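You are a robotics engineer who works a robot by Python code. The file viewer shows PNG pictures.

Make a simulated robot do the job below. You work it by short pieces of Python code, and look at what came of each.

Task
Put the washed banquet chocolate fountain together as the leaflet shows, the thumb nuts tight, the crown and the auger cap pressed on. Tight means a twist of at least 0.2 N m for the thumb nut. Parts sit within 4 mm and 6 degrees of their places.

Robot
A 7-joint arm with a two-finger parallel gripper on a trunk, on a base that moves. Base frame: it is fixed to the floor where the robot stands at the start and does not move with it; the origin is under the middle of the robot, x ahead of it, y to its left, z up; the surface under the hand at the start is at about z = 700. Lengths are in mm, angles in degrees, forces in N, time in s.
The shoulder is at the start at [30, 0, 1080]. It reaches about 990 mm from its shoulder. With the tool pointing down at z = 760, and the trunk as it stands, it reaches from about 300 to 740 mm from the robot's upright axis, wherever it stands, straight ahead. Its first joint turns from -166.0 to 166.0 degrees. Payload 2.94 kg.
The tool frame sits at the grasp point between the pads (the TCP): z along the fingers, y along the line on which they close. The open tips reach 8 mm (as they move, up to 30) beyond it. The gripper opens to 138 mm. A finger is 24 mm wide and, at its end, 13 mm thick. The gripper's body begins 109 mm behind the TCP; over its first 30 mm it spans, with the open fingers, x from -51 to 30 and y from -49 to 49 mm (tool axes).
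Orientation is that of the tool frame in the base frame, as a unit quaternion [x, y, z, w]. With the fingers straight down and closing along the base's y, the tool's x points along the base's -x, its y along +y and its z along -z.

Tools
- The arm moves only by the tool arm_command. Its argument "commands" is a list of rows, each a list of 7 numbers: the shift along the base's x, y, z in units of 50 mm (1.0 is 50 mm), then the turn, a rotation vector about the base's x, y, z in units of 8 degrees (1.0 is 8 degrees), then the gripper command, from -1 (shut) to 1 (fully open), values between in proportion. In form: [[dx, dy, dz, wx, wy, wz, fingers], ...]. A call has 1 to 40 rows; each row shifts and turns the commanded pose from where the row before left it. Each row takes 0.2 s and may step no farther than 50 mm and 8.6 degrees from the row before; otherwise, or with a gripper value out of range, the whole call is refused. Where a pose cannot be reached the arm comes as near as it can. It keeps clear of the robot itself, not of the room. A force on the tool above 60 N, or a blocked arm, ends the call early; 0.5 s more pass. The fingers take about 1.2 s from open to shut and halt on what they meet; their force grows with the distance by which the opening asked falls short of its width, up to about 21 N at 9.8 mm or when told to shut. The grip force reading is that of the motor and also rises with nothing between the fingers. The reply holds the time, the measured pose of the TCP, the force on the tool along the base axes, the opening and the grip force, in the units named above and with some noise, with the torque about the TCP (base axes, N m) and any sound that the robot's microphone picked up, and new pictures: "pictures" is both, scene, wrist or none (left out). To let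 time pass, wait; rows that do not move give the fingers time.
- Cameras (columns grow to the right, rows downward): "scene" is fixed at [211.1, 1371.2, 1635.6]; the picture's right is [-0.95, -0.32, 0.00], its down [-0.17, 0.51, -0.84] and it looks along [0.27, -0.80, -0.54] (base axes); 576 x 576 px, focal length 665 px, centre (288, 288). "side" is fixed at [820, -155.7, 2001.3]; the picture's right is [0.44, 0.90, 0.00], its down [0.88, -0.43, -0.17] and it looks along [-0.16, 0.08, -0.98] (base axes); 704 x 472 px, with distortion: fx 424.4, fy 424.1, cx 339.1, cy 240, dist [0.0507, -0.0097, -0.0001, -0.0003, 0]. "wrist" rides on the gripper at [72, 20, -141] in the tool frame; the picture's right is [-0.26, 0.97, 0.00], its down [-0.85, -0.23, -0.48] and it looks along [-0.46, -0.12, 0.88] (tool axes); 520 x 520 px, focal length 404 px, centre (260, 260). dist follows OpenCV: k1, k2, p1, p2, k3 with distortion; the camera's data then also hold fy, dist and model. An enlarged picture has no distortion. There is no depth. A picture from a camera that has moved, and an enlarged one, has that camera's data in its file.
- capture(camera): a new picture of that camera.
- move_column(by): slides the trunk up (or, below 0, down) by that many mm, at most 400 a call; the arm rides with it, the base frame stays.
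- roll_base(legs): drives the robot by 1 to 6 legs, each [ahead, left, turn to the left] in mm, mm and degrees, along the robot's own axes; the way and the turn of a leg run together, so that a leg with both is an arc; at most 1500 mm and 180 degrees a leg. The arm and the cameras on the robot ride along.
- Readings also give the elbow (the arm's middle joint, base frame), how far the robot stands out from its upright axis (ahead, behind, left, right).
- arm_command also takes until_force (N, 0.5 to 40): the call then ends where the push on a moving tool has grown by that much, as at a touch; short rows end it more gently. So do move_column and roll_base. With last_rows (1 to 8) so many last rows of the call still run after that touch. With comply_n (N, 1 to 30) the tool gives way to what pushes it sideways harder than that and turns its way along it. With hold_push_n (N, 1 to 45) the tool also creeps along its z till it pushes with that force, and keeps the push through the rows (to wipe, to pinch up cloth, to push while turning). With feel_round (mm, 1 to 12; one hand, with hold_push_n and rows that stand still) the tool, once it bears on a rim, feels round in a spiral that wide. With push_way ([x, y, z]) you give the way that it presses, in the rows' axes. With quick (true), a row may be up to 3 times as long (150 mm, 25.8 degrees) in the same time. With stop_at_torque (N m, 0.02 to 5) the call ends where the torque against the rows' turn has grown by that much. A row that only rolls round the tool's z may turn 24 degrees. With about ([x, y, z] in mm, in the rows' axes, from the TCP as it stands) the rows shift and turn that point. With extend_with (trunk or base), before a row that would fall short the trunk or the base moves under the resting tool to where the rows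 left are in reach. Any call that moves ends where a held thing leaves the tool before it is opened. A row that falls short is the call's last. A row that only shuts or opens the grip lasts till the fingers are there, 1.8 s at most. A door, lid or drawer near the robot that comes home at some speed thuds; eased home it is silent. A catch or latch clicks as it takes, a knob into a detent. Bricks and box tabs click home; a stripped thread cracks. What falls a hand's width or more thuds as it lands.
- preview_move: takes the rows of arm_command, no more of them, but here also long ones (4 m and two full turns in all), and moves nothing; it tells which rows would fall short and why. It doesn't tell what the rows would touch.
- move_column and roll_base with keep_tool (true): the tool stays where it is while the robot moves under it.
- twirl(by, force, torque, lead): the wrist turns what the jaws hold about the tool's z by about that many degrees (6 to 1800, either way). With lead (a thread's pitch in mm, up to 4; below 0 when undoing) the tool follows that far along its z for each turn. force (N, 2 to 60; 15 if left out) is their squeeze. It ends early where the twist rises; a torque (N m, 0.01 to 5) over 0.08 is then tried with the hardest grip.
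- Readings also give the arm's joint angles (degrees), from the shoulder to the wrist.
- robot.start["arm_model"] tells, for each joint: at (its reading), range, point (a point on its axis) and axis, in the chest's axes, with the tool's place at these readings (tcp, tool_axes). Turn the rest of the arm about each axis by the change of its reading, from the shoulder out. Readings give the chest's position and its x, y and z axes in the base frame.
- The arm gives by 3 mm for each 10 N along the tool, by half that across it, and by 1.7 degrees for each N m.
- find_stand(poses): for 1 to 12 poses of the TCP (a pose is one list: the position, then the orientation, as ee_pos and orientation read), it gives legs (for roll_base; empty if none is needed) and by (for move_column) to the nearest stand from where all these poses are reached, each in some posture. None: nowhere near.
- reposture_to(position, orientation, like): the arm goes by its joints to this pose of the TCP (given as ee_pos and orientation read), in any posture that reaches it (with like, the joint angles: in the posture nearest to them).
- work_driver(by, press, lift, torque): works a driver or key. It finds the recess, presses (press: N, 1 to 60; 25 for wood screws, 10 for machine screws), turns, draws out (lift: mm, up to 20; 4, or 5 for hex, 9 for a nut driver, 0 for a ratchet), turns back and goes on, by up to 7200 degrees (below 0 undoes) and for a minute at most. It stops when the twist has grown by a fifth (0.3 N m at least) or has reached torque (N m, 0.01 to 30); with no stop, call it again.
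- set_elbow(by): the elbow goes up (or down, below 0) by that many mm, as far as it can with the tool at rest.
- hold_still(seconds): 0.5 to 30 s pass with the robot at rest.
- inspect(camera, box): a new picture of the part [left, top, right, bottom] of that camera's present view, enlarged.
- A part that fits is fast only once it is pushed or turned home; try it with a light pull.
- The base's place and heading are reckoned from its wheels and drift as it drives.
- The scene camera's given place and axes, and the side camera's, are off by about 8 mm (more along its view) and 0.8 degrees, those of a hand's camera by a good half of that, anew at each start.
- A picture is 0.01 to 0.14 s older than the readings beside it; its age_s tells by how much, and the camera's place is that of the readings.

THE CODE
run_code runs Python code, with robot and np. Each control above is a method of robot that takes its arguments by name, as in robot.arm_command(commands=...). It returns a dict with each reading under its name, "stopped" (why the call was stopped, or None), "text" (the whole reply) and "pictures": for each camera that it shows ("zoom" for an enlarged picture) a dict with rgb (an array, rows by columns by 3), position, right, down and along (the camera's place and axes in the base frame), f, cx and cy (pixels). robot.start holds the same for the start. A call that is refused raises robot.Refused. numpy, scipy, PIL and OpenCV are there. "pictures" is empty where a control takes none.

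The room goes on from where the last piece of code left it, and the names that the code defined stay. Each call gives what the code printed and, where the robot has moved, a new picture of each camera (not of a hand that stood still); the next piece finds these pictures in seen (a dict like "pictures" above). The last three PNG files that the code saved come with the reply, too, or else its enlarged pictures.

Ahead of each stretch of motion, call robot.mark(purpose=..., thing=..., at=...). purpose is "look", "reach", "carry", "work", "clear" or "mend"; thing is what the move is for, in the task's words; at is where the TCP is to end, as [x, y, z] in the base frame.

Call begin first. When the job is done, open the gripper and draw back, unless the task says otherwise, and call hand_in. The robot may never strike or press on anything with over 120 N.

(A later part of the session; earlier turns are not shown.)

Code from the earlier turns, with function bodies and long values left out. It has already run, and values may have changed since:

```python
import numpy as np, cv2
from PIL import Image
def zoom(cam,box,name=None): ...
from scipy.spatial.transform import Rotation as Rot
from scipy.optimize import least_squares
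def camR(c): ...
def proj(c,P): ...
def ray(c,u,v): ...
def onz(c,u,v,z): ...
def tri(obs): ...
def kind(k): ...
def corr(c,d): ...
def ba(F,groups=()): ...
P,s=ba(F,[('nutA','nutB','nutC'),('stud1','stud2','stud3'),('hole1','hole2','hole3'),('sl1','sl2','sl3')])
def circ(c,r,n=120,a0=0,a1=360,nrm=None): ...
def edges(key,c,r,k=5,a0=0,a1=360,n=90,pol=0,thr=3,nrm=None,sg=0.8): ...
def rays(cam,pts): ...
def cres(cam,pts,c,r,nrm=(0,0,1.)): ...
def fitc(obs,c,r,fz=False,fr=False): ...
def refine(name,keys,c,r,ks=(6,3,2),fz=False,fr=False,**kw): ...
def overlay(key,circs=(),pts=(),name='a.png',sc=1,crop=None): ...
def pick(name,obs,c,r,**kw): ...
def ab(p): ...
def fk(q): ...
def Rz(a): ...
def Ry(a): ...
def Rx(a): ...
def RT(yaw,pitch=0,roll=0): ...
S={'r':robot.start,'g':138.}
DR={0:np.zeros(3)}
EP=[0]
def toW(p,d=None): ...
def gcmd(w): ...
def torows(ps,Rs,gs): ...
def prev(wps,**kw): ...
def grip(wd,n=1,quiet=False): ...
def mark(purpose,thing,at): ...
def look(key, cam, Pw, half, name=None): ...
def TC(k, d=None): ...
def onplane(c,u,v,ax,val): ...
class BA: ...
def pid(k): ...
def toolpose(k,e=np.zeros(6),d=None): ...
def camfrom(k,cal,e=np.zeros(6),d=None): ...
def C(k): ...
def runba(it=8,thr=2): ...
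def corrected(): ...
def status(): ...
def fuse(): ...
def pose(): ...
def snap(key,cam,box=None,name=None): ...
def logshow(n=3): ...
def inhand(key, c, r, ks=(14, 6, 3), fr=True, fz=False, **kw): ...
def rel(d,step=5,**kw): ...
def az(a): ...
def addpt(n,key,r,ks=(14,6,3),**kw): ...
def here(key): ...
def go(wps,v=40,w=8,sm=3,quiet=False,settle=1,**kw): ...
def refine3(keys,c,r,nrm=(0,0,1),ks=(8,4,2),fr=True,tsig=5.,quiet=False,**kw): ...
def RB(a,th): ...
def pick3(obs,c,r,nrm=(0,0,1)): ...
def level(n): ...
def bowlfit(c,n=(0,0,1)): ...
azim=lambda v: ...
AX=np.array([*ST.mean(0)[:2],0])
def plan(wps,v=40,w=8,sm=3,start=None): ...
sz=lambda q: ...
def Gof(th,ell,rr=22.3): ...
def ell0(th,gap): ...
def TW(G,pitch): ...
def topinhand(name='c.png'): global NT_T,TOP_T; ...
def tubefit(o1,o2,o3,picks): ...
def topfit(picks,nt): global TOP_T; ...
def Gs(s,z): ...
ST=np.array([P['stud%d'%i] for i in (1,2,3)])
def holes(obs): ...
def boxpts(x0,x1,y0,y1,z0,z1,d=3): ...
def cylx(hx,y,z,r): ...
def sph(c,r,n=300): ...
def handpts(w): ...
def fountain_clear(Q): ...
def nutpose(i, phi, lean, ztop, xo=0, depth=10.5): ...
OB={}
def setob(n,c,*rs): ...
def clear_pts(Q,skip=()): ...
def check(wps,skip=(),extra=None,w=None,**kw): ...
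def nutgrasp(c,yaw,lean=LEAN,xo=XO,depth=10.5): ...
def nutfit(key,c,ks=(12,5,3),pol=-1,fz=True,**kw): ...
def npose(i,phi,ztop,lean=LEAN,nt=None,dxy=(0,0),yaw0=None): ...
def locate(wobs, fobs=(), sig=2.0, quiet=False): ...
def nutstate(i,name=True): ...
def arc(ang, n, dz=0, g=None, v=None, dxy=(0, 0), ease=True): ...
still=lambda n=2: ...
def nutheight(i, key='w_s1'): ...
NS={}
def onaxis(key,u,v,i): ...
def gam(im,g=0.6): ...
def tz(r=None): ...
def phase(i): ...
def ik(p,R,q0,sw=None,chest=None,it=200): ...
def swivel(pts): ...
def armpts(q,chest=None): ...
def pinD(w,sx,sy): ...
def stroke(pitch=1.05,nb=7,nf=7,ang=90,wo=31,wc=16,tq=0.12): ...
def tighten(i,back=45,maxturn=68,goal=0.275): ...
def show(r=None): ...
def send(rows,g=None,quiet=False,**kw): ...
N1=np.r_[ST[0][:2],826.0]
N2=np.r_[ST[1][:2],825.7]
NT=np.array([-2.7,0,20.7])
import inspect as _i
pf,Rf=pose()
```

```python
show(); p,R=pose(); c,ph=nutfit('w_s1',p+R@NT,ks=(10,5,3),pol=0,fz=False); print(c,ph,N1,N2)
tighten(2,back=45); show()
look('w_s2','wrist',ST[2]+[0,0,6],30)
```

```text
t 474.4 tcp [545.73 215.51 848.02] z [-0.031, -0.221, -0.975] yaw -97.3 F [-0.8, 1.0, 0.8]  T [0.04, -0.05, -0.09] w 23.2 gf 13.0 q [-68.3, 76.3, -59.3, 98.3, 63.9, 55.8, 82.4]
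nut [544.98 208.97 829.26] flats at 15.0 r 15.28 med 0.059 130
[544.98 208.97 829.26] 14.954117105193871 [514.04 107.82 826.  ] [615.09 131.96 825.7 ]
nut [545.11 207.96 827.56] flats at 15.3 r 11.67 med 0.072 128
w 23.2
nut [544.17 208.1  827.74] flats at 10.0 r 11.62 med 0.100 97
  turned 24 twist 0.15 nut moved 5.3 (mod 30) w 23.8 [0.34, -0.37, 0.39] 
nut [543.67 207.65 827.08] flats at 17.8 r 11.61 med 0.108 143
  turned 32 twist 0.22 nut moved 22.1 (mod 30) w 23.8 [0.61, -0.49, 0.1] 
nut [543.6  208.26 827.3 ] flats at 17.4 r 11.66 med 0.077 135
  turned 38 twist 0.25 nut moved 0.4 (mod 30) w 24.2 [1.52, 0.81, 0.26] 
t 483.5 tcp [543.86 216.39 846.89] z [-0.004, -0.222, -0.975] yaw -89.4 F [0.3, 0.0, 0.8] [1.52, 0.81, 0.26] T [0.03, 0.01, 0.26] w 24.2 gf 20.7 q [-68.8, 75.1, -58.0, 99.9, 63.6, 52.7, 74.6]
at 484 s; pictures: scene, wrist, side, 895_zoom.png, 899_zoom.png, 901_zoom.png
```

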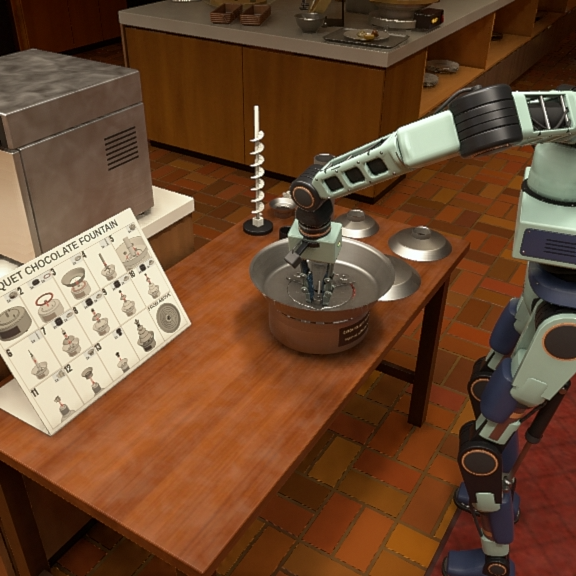

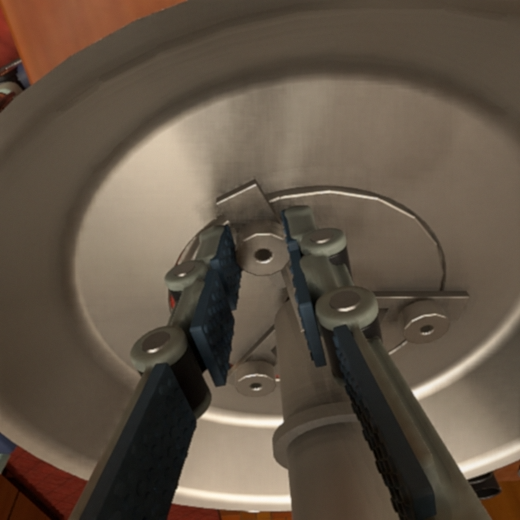

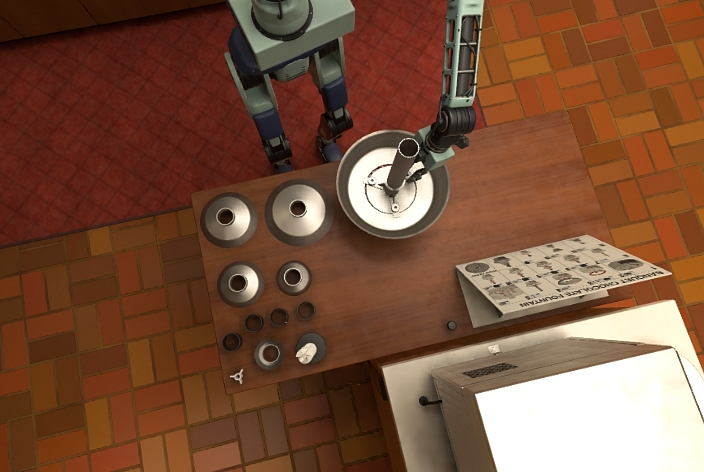

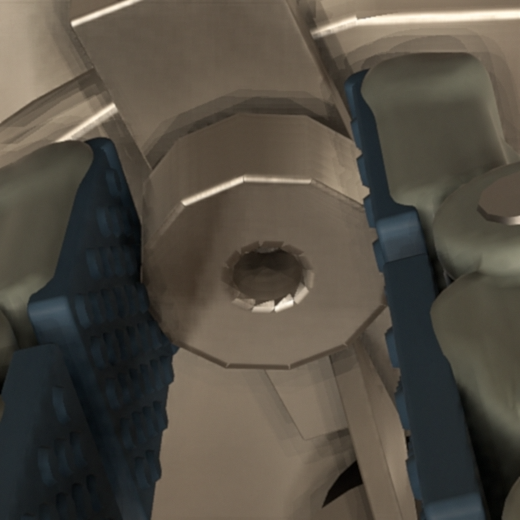

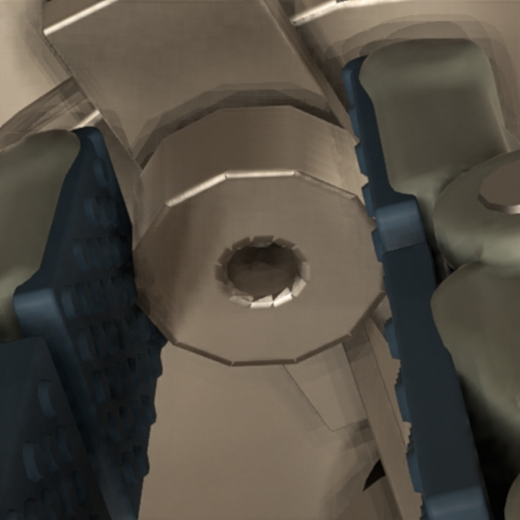

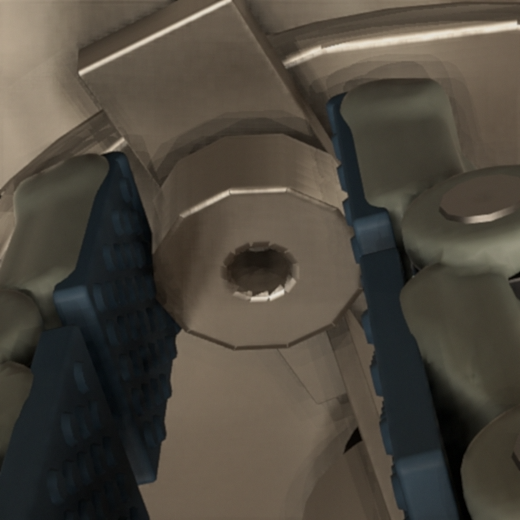

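```python
ph0=phase(2)
for step in (5,5):
    rows,_=arc(-step,2,g=11,ease=False); r=send(rows+still(2),quiet=True,stop_at_torque=0.33)
    t=tz(); ph=phase(2); print('twist %.2f'%t,'phase',ph-ph0,'w',r['gripper_width'],r['mean force'],r['stopped'] or '')
    if t>0.275 or r['gripper_width']>24.8: break
show()
```

```text
nut [543.6  208.25 827.3 ] flats at 16.9 r 11.65 med 0.065 134
nut [544.15 208.44 827.42] flats at 17.3 r 11.64 med 0.087 156
twist 0.21 phase 0.37950488357041223 w 25.0 [0.23, -0.01, 0.24] 
t 484.6 tcp [545.27 215.94 847.  ] z [-0.025, -0.221, -0.975] yaw -94.6 F [0.2, 0.1, 0.3] [0.23, -0.01, 0.24] T [-0.02, 0.04, 0.21] w 25.0 gf 21.1 q [-68.5, 76.2, -59.3, 98.7, 64.1, 55.4, 79.4]
at 485 s; pictures: scene, wrist, side, 904_zoom.png, 908_zoom.png
```

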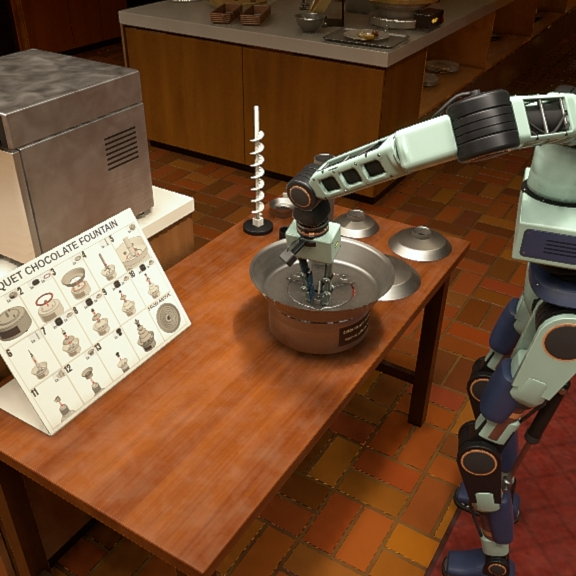

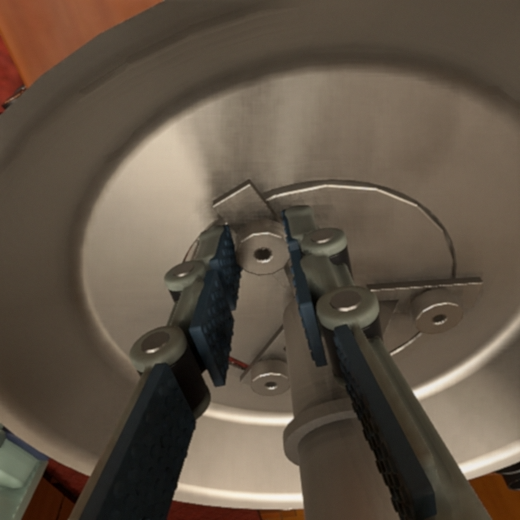

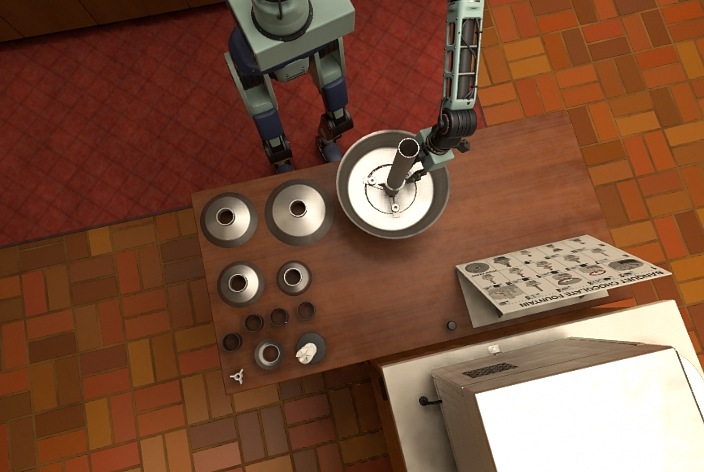

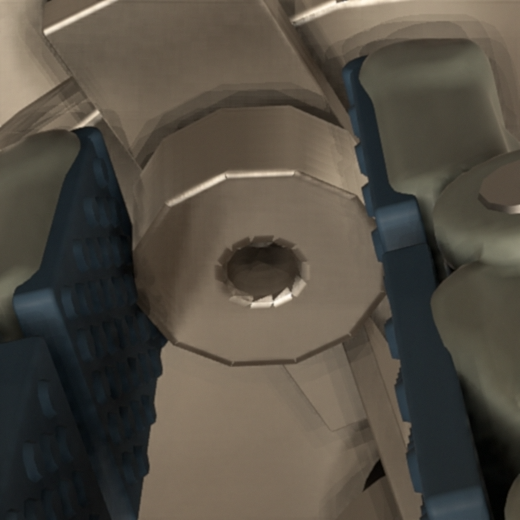

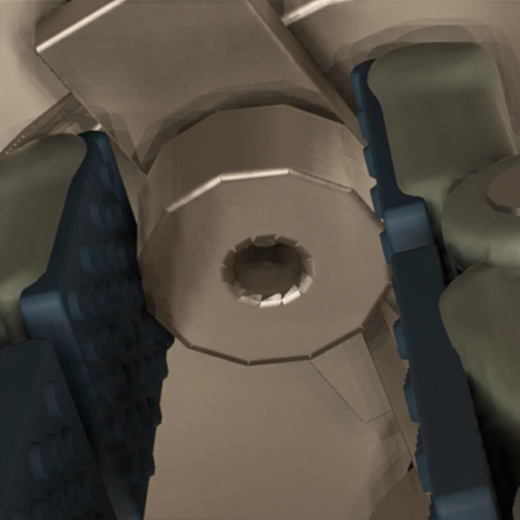

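```python
ts=[]
for k in range(8):
    S['r']=robot.hold_still(seconds=0.5); ts.append(tz())
print(np.round(ts,3),np.mean(ts),S['r']['gripper_width']); print(S['r']['text'])
```

```text
[0.19 0.15 0.09 0.07 0.12 0.13 0.07 0.12] 0.11712157915309415 25.0
time: 488.7
ee_pos: [544.5, 215.1, 847.1]
orientation: [0.731, 0.674, -0.085, 0.073]
contact_force: [-0.6, 0.7, 0.3]
mean force: [0.15, -0.21, 0.25]
torque: [-0.03, 0.03, 0.12]
gripper_width: 25.0
grip_force: 21.8
joint angles: [-68.5, 76.2, -59.3, 98.7, 64.1, 55.5, 79.7]
elbow: [260.2, 362.8, 1292.1]
trunk travel left (down, up): [-443.0, 10.0]
robot x, y, heading: [74.2, 43.7, 0.1]
stands out: [524.0, 283.0, 389.0, 283.0]
chest position: [74.7, 44.1, 1222.1]
chest axes: [[1.0, 0.0006, 0.0], [-0.0006, 1.0, 0.0], [0.0, 0.0, 1.0]]
at 489 s; pictures: scene, wrist, side
```

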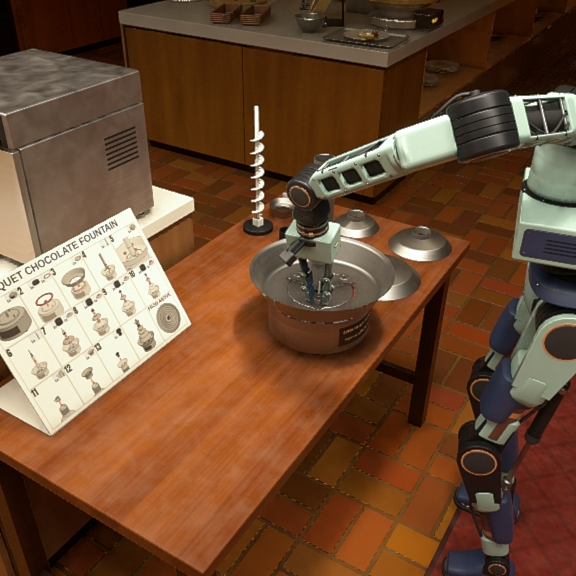

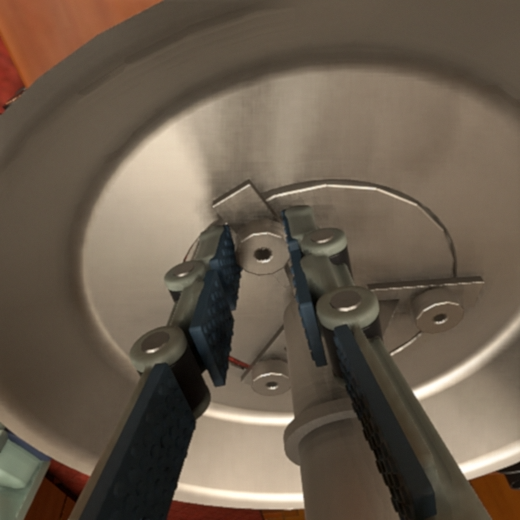

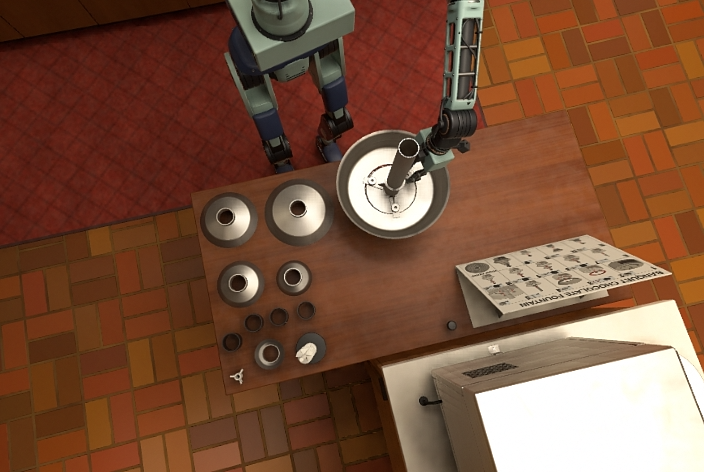

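```python
am=robot.start['arm_model']; print(am)
AU=np.array([868,-263,1067.])
look('sc_aub','scene',AU*[1,1,0]+[0,0,740],60,'a.png'); look('sc_aut','scene',AU-[0,0,50],60,'b.png'); look('si_au','side',AU*[1,1,0]+[0,0,880],100,'c.png')
print([k for k in P], P.get('auger_top'), OB.keys())
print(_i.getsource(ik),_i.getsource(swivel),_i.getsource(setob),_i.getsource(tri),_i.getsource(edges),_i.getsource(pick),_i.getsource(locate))
```

```text
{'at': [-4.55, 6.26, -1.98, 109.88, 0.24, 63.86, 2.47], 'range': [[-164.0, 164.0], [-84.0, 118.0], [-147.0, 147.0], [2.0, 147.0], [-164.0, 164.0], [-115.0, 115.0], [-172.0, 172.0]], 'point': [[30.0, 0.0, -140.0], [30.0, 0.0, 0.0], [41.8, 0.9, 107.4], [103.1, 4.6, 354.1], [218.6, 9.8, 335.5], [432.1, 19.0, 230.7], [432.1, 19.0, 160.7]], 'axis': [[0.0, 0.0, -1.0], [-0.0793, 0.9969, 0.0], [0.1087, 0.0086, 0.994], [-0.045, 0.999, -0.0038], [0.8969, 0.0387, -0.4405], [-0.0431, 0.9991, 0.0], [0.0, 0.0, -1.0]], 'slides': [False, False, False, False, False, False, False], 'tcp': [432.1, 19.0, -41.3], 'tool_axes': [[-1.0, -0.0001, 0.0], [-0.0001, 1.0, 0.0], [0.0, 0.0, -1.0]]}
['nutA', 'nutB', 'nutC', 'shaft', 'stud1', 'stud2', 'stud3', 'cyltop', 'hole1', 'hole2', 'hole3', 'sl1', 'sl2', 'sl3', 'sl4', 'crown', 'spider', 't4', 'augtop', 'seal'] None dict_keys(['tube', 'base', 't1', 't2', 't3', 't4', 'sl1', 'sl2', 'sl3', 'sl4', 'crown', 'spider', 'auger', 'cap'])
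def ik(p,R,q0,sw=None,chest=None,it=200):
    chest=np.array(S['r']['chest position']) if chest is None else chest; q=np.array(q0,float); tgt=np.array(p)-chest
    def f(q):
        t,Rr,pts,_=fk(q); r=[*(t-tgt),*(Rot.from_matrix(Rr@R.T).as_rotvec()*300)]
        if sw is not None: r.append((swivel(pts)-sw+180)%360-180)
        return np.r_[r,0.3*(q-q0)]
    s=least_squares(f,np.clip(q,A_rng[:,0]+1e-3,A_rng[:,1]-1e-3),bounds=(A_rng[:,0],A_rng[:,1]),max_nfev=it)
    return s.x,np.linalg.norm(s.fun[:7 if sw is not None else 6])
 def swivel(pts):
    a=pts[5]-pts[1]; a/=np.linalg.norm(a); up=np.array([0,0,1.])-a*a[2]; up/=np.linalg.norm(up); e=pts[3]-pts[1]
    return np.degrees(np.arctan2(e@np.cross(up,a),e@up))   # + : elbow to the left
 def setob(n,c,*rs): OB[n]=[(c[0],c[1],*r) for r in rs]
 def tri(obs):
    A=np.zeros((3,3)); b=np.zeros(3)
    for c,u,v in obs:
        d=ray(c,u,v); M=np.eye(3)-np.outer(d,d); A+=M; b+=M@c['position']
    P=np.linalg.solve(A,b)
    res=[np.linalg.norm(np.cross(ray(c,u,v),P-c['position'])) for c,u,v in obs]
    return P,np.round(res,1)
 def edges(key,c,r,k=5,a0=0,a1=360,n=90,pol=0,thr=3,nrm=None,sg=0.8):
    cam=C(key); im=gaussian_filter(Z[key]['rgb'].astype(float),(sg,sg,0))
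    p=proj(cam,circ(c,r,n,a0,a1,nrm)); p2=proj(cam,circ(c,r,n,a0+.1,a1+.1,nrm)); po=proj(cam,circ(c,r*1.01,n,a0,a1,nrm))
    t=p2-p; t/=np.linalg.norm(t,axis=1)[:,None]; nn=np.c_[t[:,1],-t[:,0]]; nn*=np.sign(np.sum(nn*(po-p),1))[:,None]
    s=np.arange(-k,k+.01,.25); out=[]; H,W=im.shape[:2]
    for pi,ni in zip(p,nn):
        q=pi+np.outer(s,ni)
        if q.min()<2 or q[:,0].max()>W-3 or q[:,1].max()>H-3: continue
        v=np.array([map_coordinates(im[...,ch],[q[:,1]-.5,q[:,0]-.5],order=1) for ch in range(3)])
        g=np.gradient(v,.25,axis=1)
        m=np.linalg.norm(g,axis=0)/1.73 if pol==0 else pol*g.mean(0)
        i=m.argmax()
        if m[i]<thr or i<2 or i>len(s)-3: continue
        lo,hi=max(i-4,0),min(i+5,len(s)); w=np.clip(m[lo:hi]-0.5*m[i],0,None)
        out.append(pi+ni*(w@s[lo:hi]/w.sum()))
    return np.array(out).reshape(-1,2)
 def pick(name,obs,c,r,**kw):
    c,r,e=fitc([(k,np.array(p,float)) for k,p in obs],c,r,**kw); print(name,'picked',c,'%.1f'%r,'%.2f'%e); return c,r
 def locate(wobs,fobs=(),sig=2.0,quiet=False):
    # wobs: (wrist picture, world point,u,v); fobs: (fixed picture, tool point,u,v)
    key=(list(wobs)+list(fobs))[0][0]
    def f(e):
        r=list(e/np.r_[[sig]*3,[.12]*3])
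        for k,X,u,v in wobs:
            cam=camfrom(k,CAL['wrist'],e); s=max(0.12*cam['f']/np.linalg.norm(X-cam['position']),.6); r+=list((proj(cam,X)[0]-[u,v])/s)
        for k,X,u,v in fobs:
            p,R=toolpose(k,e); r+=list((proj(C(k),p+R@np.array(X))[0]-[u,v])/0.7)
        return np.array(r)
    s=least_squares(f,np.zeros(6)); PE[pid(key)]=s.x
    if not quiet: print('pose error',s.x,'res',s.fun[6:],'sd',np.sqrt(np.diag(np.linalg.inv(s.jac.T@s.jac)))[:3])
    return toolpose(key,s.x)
at 489 s; pictures: a.png, b.png, c.png
```

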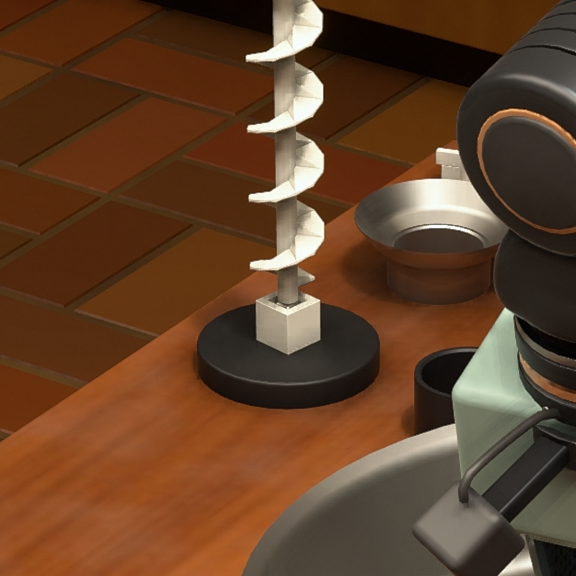

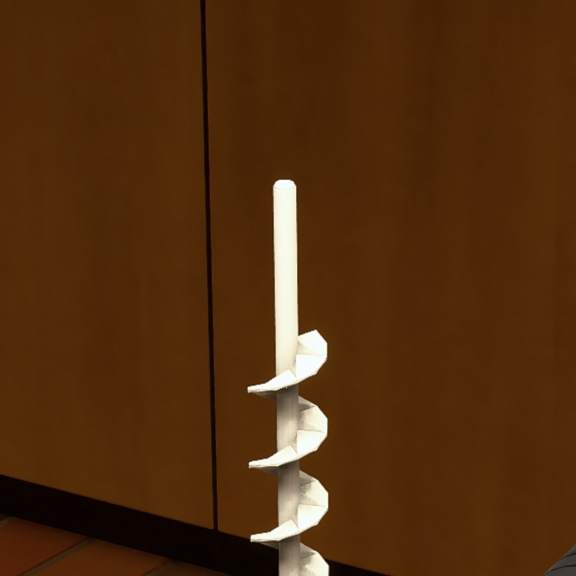

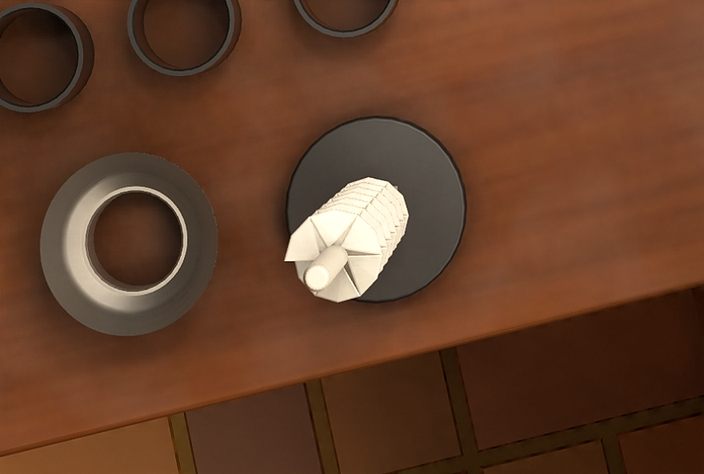

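```python
def crop(key,box,sc=6,name=None,pts=(),circs=()):
    im=overlay(key,circs,pts,None,sc,box)
    x0,y0=box[:2]
    for x in range((x0//10+1)*10,box[2],10): cv2.line(im,(int((x-x0)*sc),0),(int((x-x0)*sc),8),(0,255,255),1); cv2.putText(im,str(x),(int((x-x0)*sc)-12,20),0,.35,(0,255,255),1) if x%20==0 else None
    for y in range((y0//10+1)*10,box[3],10): cv2.line(im,(0,int((y-y0)*sc)),(8,int((y-y0)*sc)),(0,255,255),1); cv2.putText(im,str(y),(10,int((y-y0)*sc)+4),0,.35,(0,255,255),1) if y%20==0 else None
    if name: Image.fromarray(im).save(name)
    return im
crop('sc_aub',(240,270,340,370),7,'a.png'); crop('sc_aut',(255,160,315,220),8,'b.png'); crop('si_au',(275,230,365,310),8,'c.png')
```

```text
at 489 s; pictures: a.png, b.png, c.png
```

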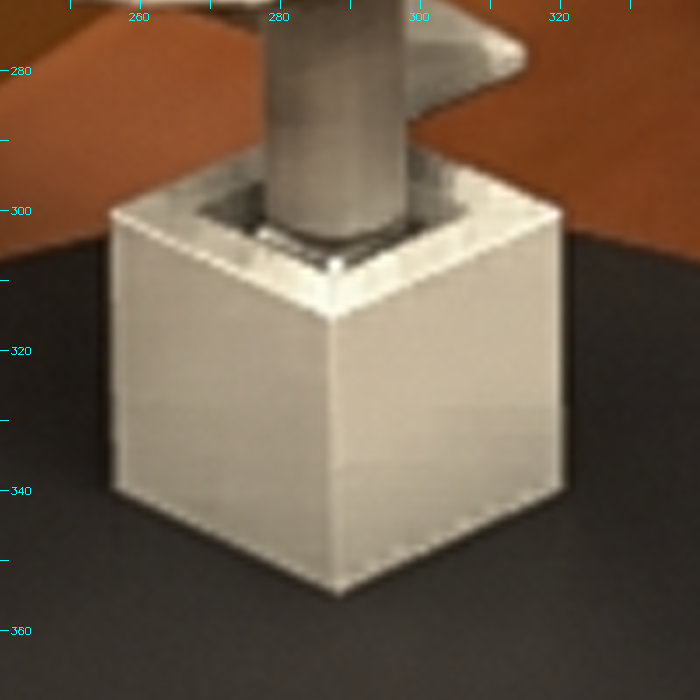

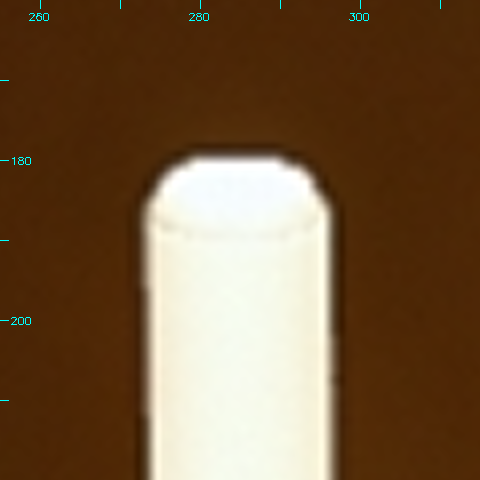

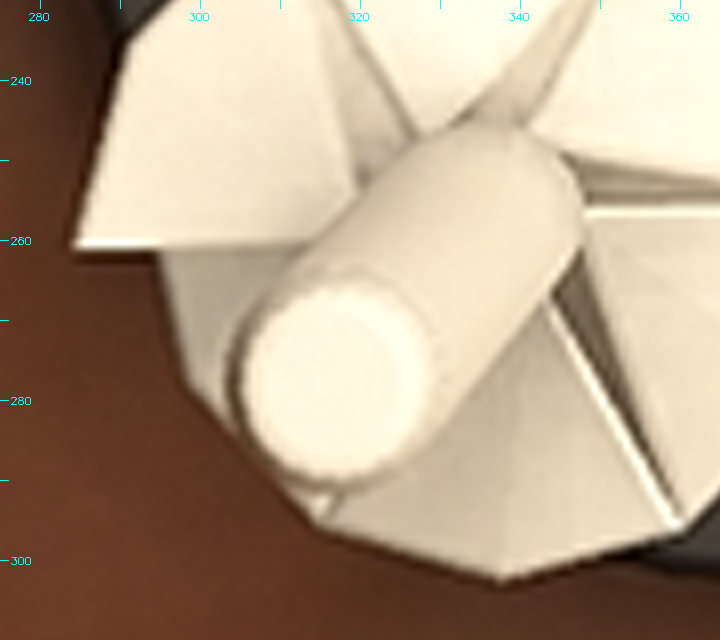

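```python
AU,res=tri([(C('sc_aut'),284.7,182.3),(C('si_au'),316.5,278.0)]); print('top',AU,res,P['augtop'])
cs,rs=refine('stand',['si_au'],np.r_[AU[:2],713],45,ks=(8,4,2),fz=True)
def sockfit(key,pix,c0,a0,fixz=True,sz=None):
    cam=C(key)
    def pts(x):
        c=np.r_[x[0],x[1],x[2]]; out=[]
        for dz in (x[5],0):
            for da in (-90,0,90): out.append(c+x[4]*az(x[3]+da)+[0,0,dz])
        return np.array(out)
    def f(x): return np.r_[(proj(cam,pts(x))-np.array(pix)).ravel(),(x[:2]-c0[:2])/1.0]
    s=least_squares(f,np.r_[c0,a0,15.5,22]); print('socket bottom',s.x[:3],'corner az %.1f half diag %.2f h %.1f'%tuple(s.x[3:]),'res',abs(s.fun).max()); return s.x
sk=sockfit('sc_aub',[(255.9,300.3),(287.6,315.7),(320.3,300.3),(256.3,340),(288.3,355.1),(320.7,339.9)],np.r_[AU[:2],713],112)
print(OB['auger'],OB['tube'],OB['base'])
```

```text
top [ 867.5  -262.99 1064.86] [0. 0.] [ 867.46 -263.   1064.4 ]
stand [ 867.64 -262.37  713.  ] r 43.67 med 0.13 [77]
socket bottom [ 867.58 -262.95  712.11] corner az 110.5 half diag 15.77 h 21.6 res 0.36147836407928935
[(np.float64(867.4570559988325), np.float64(-263.00295473249145), 20, 700, 1000), (np.float64(867.4570559988325), np.float64(-263.00295473249145), 6, 700, 1066), (np.float64(867.4570559988325), np.float64(-263.00295473249145), 45, 700, 713)] [(np.float64(557.6077602049814), np.float64(149.1991398272197), 22.4, 812, 1118), (np.float64(557.6077602049814), np.float64(149.1991398272197), 28.2, 882, 889)] [(np.float64(557.6077602049814), np.float64(149.1991398272197), 115, 700, 807)]
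at 489 s; pictures: none, as the robot has not moved
```

```python
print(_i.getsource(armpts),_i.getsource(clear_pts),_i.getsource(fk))
def sim(wps,q0=None,start=None,every=4,skip=(),chest=None,sw=None,**kw):
    rows,g=plan(wps,start=start,**kw); p,R=start or pose(); W=Rz(DR[EP[0]][2]); q=np.array(S['r']['joint angles'] if q0 is None else q0,float); worst=(1e9,)
    for i,row in enumerate(rows):
        p=p+W@np.array(row[:3])*50; R=Rot.from_rotvec(np.radians(W@np.array(row[3:6])*8)).as_matrix()@R
        q1,e=ik(p,R,q,sw=sw,chest=chest,it=30); dq=abs(q1-q).max(); q=q1
        ch=np.array(S['r']['chest position']) if chest is None else chest
        if i%every==0 or i==len(rows)-1:
            pts=fk(q)[2]; print(i,np.round(p),'q',np.round(q),'e %.1f dq %.0f sw %.0f'%(e,dq,swivel(pts)),'elbow',np.round(pts[3]+ch),'wrist',np.round(pts[5]+ch))
    return q,(p,R)
p,R=pose(); out=az(103)
Y1,PT=-35,72; Ra=RT(Y1,PT); GA=AU-[0,0,19]; pa=GA-Ra[:,2]*13
wps=[(p-R[:,2]*25+out*5,None,33,14),(p-R[:,2]*80+out*30,None,33,30),(np.r_[AX[:2]+az(125)[:2]*125,1090],RT(-75,30),45),(np.r_[AX[:2]+az(190)[:2]*40,1215],RT(-55,50),50),(pa-Ra[:,2]*130+[0,0,50],Ra,50),(pa-Ra[:,2]*70,Ra,50,30)]
check(wps); q,st=sim(wps)
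```

```text
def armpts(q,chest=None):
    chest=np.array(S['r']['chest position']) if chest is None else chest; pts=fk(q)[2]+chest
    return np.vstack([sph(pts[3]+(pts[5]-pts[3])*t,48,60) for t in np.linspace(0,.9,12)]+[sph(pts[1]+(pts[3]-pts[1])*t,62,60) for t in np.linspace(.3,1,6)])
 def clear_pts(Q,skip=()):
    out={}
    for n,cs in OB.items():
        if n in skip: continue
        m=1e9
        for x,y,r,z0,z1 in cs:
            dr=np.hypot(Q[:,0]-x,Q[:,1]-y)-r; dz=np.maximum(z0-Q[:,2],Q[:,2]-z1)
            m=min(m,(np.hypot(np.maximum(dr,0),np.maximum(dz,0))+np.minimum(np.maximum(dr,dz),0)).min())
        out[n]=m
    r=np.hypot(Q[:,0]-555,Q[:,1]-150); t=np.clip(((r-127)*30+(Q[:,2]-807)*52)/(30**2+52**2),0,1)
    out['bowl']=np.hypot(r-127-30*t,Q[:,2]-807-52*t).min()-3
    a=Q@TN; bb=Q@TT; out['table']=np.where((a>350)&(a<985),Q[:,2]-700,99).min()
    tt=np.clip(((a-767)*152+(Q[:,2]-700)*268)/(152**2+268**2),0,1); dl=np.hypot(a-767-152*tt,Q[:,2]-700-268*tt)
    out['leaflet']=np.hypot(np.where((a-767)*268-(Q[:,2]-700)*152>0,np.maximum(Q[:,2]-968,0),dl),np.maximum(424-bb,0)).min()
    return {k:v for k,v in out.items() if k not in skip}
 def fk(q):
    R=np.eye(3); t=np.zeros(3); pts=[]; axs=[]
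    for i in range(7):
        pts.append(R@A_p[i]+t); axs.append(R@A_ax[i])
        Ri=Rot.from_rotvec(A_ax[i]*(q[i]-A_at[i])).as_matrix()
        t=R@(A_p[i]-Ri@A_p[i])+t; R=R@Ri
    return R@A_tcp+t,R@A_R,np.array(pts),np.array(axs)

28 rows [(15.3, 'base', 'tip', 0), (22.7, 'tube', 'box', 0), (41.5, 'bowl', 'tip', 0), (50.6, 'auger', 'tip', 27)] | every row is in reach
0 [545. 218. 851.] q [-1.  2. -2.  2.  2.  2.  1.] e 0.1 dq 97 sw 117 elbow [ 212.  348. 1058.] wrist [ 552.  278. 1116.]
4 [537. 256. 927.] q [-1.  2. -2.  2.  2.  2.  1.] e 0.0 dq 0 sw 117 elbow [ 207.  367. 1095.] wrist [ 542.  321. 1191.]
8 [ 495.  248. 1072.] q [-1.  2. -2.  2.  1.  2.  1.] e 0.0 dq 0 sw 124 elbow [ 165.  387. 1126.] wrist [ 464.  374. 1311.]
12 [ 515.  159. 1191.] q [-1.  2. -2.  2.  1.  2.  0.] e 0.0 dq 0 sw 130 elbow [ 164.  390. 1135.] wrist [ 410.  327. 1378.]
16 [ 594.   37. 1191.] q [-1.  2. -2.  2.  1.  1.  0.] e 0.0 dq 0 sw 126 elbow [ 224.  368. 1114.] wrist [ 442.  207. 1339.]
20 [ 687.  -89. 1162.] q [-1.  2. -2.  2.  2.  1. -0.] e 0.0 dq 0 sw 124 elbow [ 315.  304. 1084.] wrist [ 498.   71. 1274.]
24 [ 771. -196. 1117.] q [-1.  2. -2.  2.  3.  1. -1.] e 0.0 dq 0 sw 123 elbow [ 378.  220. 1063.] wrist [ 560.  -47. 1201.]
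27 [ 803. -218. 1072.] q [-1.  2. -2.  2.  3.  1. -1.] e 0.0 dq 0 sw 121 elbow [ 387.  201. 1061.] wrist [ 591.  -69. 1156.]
at 489 s; pictures: scene, wrist, side
```

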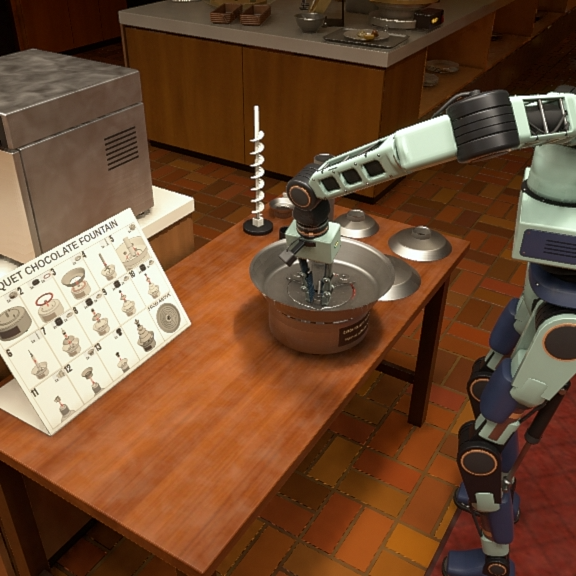

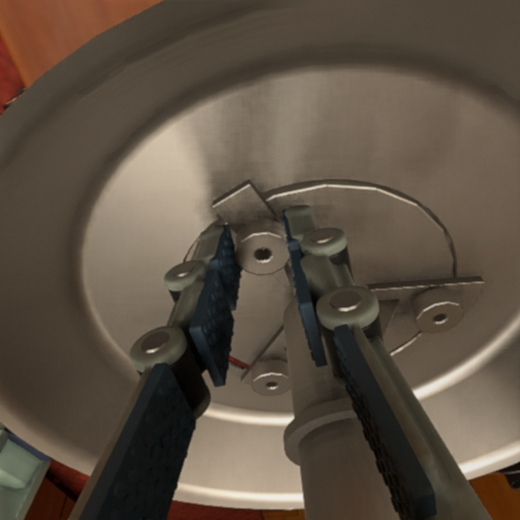

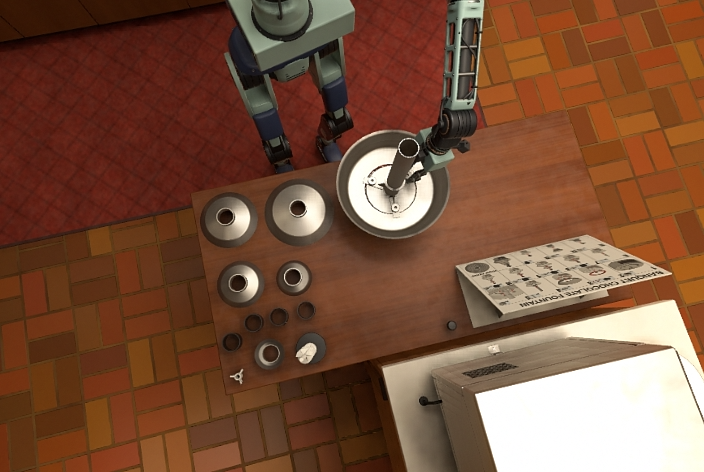

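```python
def sim(wps,q0=None,start=None,every=4,skip=(),chest=None,sw=None,**kw):
    rows,g=plan(wps,start=start,**kw); p,R=start or pose(); W=Rz(DR[EP[0]][2]); q=np.radians(S['r']['joint angles'] if q0 is None else q0)
    ch=np.array(S['r']['chest position']) if chest is None else np.array(chest,float)
    for i,row in enumerate(rows):
        p=p+W@np.array(row[:3])*50; R=Rot.from_rotvec(np.radians(W@np.array(row[3:6])*8)).as_matrix()@R
        q1,e=ik(p,R,q,sw=sw,chest=ch,it=30); dq=np.degrees(abs(q1-q).max()); q=q1
        if i%every==0 or i==len(rows)-1:
            pts=fk(q)[2]; cl=clear_pts(armpts(q,ch),skip); o=min(cl,key=cl.get)
            print(i,np.round(p),'q',np.round(np.degrees(q)),'e %.1f dq %.0f sw %.0f'%(e,dq,swivel(pts)),'elbow',np.round(pts[3]+ch),'wrist',np.round(pts[5]+ch),o,round(cl[o]))
    return np.degrees(q),(p,R)
q,st=sim(wps,every=3)
```

```text
0 [545. 218. 851.] q [-69.  76. -60.  98.  64.  56.  80.] e 0.0 dq 1 sw 59 elbow [ 260.  363. 1293.] wrist [ 552.  278. 1116.] tube 74
3 [542. 245. 898.] q [-72.  72. -64.  98.  60.  61.  84.] e 0.0 dq 2 sw 59 elbow [ 239.  366. 1316.] wrist [ 549.  305. 1164.] table 99
6 [516. 258. 998.] q [-84.  67. -74. 100.  47.  67.  85.] e 0.0 dq 5 sw 62 elbow [ 172.  374. 1355.] wrist [ 508.  352. 1253.] table 99
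9 [ 493.  234. 1105.] q [-97.  63. -85. 105.  32.  69.  78.] e 0.0 dq 5 sw 66 elbow [  98.  367. 1384.] wrist [ 446.  373. 1334.] table 99
12 [ 515.  159. 1191.] q [-104.   61.  -96.  114.   20.   56.   64.] e 0.0 dq 5 sw 68 elbow [  60.  355. 1401.] wrist [ 410.  327. 1378.] table 99
15 [ 571.   69. 1198.] q [-97.  58. -95. 123.  17.  33.  55.] e 0.0 dq 9 sw 63 elbow [ 100.  349. 1416.] wrist [ 429.  240. 1355.] table 99
18 [ 641.  -26. 1176.] q [-78.  53. -85. 125.  16.   7.  48.] e 0.0 dq 9 sw 55 elbow [ 197.  322. 1435.] wrist [ 469.  140. 1307.] table 99
21 [ 710. -121. 1155.] q [-53.  52. -70. 121.  10. -16.  47.] e 0.0 dq 9 sw 48 elbow [ 305.  258. 1434.] wrist [ 513.   36. 1258.] table 99
24 [ 771. -196. 1117.] q [-34.  60. -61. 110.   5. -28.  50.] e 0.0 dq 5 sw 49 elbow [ 388.  196. 1388.] wrist [ 560.  -47. 1201.] table 99
27 [ 803. -218. 1072.] q [-28.  68. -58. 101.   8. -28.  51.] e 0.0 dq 2 sw 52 elbow [ 420.  176. 1341.] wrist [ 591.  -69. 1156.] table 99
at 489 s; pictures: none, as the robot has not moved
```

```python
mark('clear','thumb nut',p-R[:,2]*80+out*30); grip(33,quiet=True)
mark('reach','auger',pa)
r=go(wps)
look('w_au','wrist',GA,45,'a.png')
```

```text
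t 495.2 tcp [ 802.9  -218.59 1071.97] z [0.779, -0.546, -0.308] yaw -35.1 F [0.6, 0.0, 0.1]  T [-0.01, -0.01, 0.02] w 50.3 gf 0.1 q [-26.7, 67.2, -56.7, 101.2, 9.1, -28.8, 48.9]
at 495 s; pictures: scene, wrist, side, a.png
```

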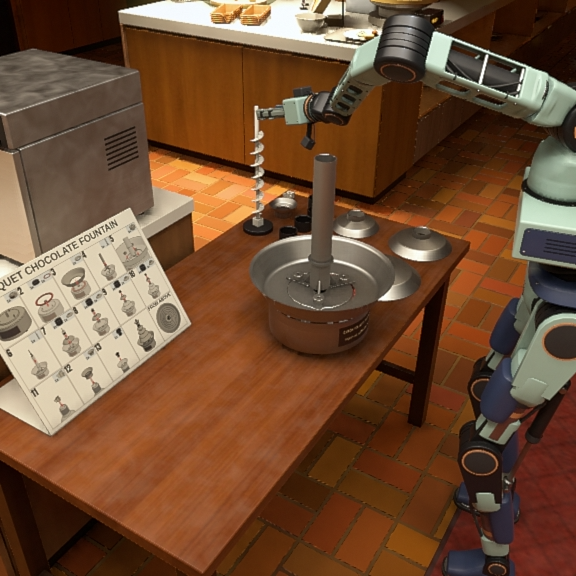

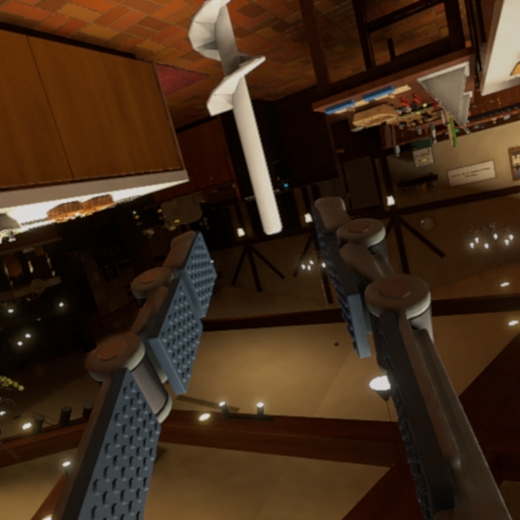

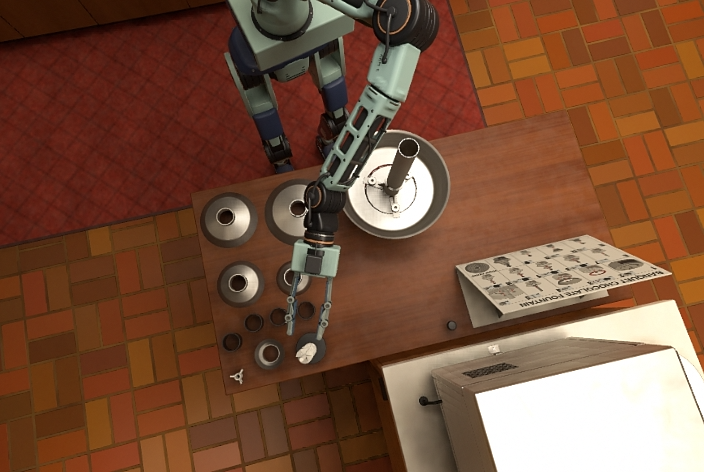

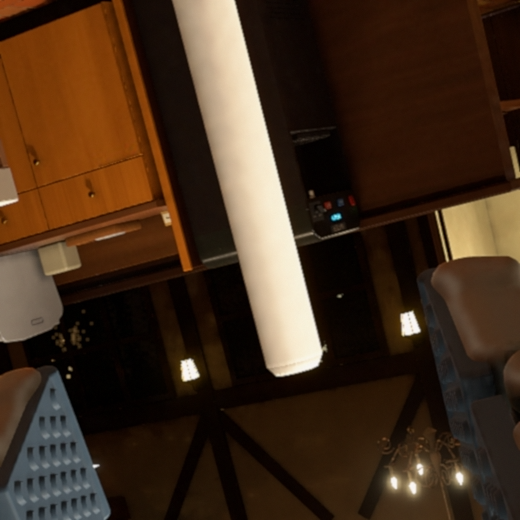

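```python
print(proj(C('w_au'),AU),proj(C('w_au'),AU-[0,0,50]))
overlay('w_au',[(AU-[0,0,2],5),(AU-[0,0,50],5)],[AU],'a.png')
TT0=np.r_[AX[:2],1118.]
look('sc_tt','scene',TT0,50,'b.png'); look('si_tt','side',TT0,50,'c.png')
ct,rt=refine('tubetop',['sc_tt',('si_tt',{})],TT0,22.3,ks=(5,3,2))
```

```text
[[287.28 366.3 ]] [[214.85  81.69]]
tubetop [ 558.5   149.1  1118.41] r 21.04 med 0.16 [89, 90]
at 495 s; pictures: a.png, b.png, c.png
```

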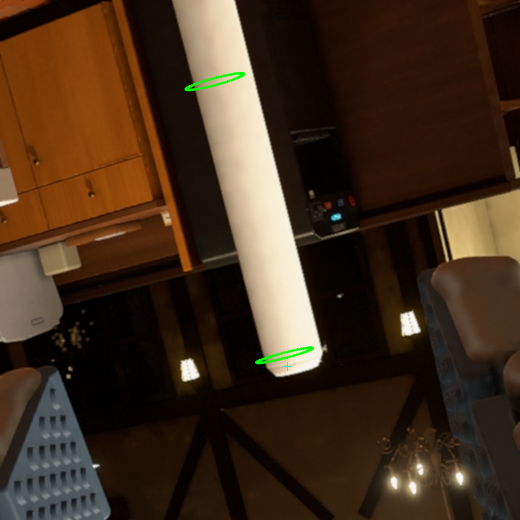

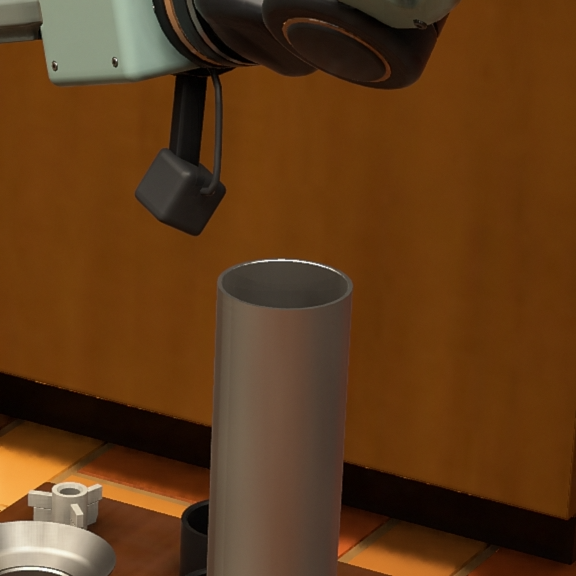

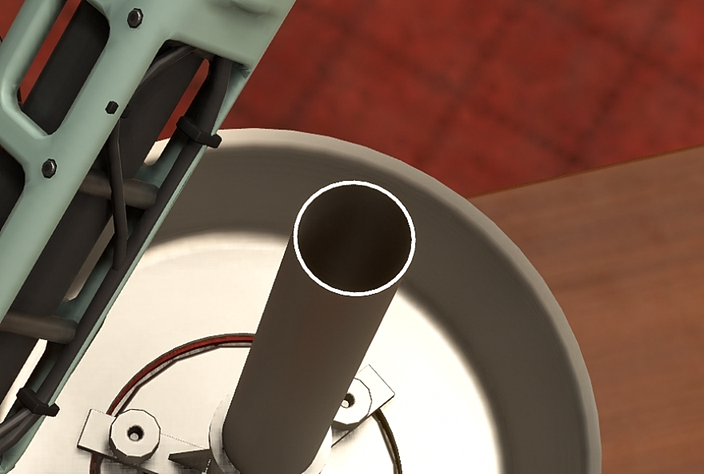

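```python
TTOP=ct.copy()
p,R=pose(); pa2=pa+Ra[:,1]*1.4+[0,0,0.5]
go([(pa2-Ra[:,2]*30,Ra,30),(pa2,Ra,24)],v=20,quiet=True)
look('w_au2','wrist',GA,40,'a.png'); show()
tc=TC('w_au2'); print(proj(tc,np.array([0,0,13.])))
p,R=pose(); overlay('w_au2',[(p+R[:,2]*13+[0,0,16.5],5),(p+R[:,2]*13-[0,0,20],5)],[p+R[:,2]*13],'a.png');
```

```text
t 496.8 tcp [ 858.4  -255.09 1049.91] z [0.777, -0.548, -0.31] yaw -35.2 F [-0.4, -0.4, 0.3]  T [-0.01, 0.0, 0.0] w 24.1 gf 0.0 q [-17.7, 73.3, -54.4, 85.0, 9.7, -22.8, 48.6]
[[268.83 258.99]]
at 497 s; pictures: scene, wrist, side, a.png
```

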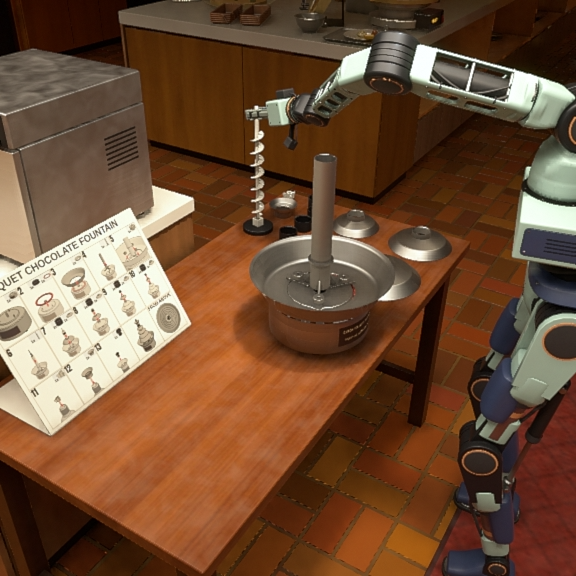

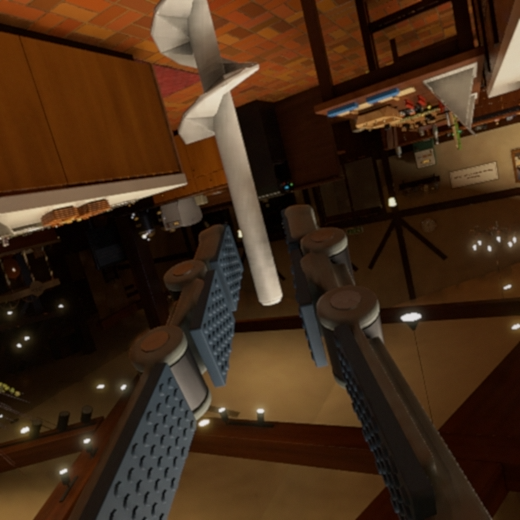

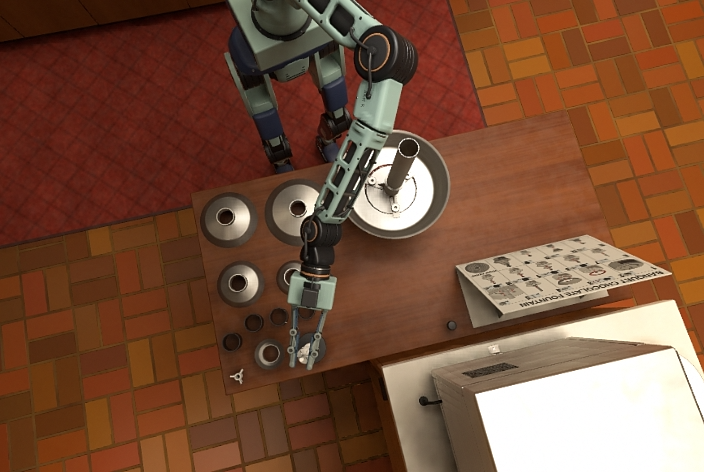

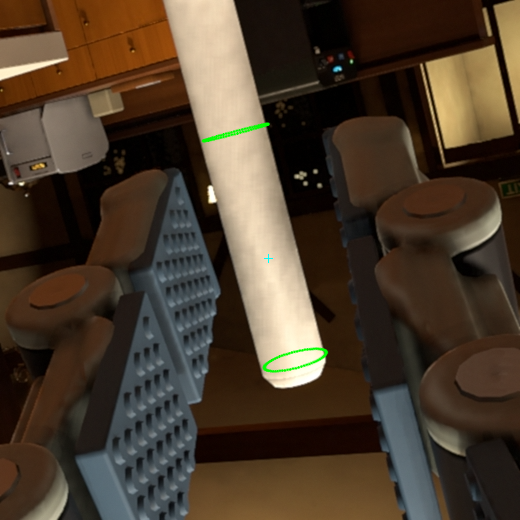

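```python
grip(0); PG=pose()
mark('carry','auger',np.r_[TTOP[:2]-RT(Y1+8.5,PT)[:2,2]*13,1153])
p,R=pose(); go([(p+[0,0,24],None,None,8),(p+[0,0,60],None,None,18)],settle=2)
look('sc_a1','scene',np.r_[AU[:2],760],60,'a.png')
```

```text
t 497.6 tcp [ 858.22 -255.02 1049.97] z [0.778, -0.548, -0.309] yaw -35.2 F [0.5, 0.4, 0.5] [-0.02, -0.15, -0.04] T [0.02, 0.0, 0.03] w 9.5 gf 21.0 q [-17.8, 73.3, -54.5, 85.1, 9.7, -22.8, 48.6]
t 499.5 tcp [ 858.24 -255.45 1110.29] z [0.777, -0.548, -0.31] yaw -35.2 F [-0.5, 0.1, -1.3] [0.11, -0.24, -0.31] T [0.04, -0.01, 0.02] w 9.5 gf 20.5 q [-17.5, 64.8, -53.6, 86.8, 4.2, -19.8, 46.9]
at 500 s; pictures: scene, wrist, side, a.png
```

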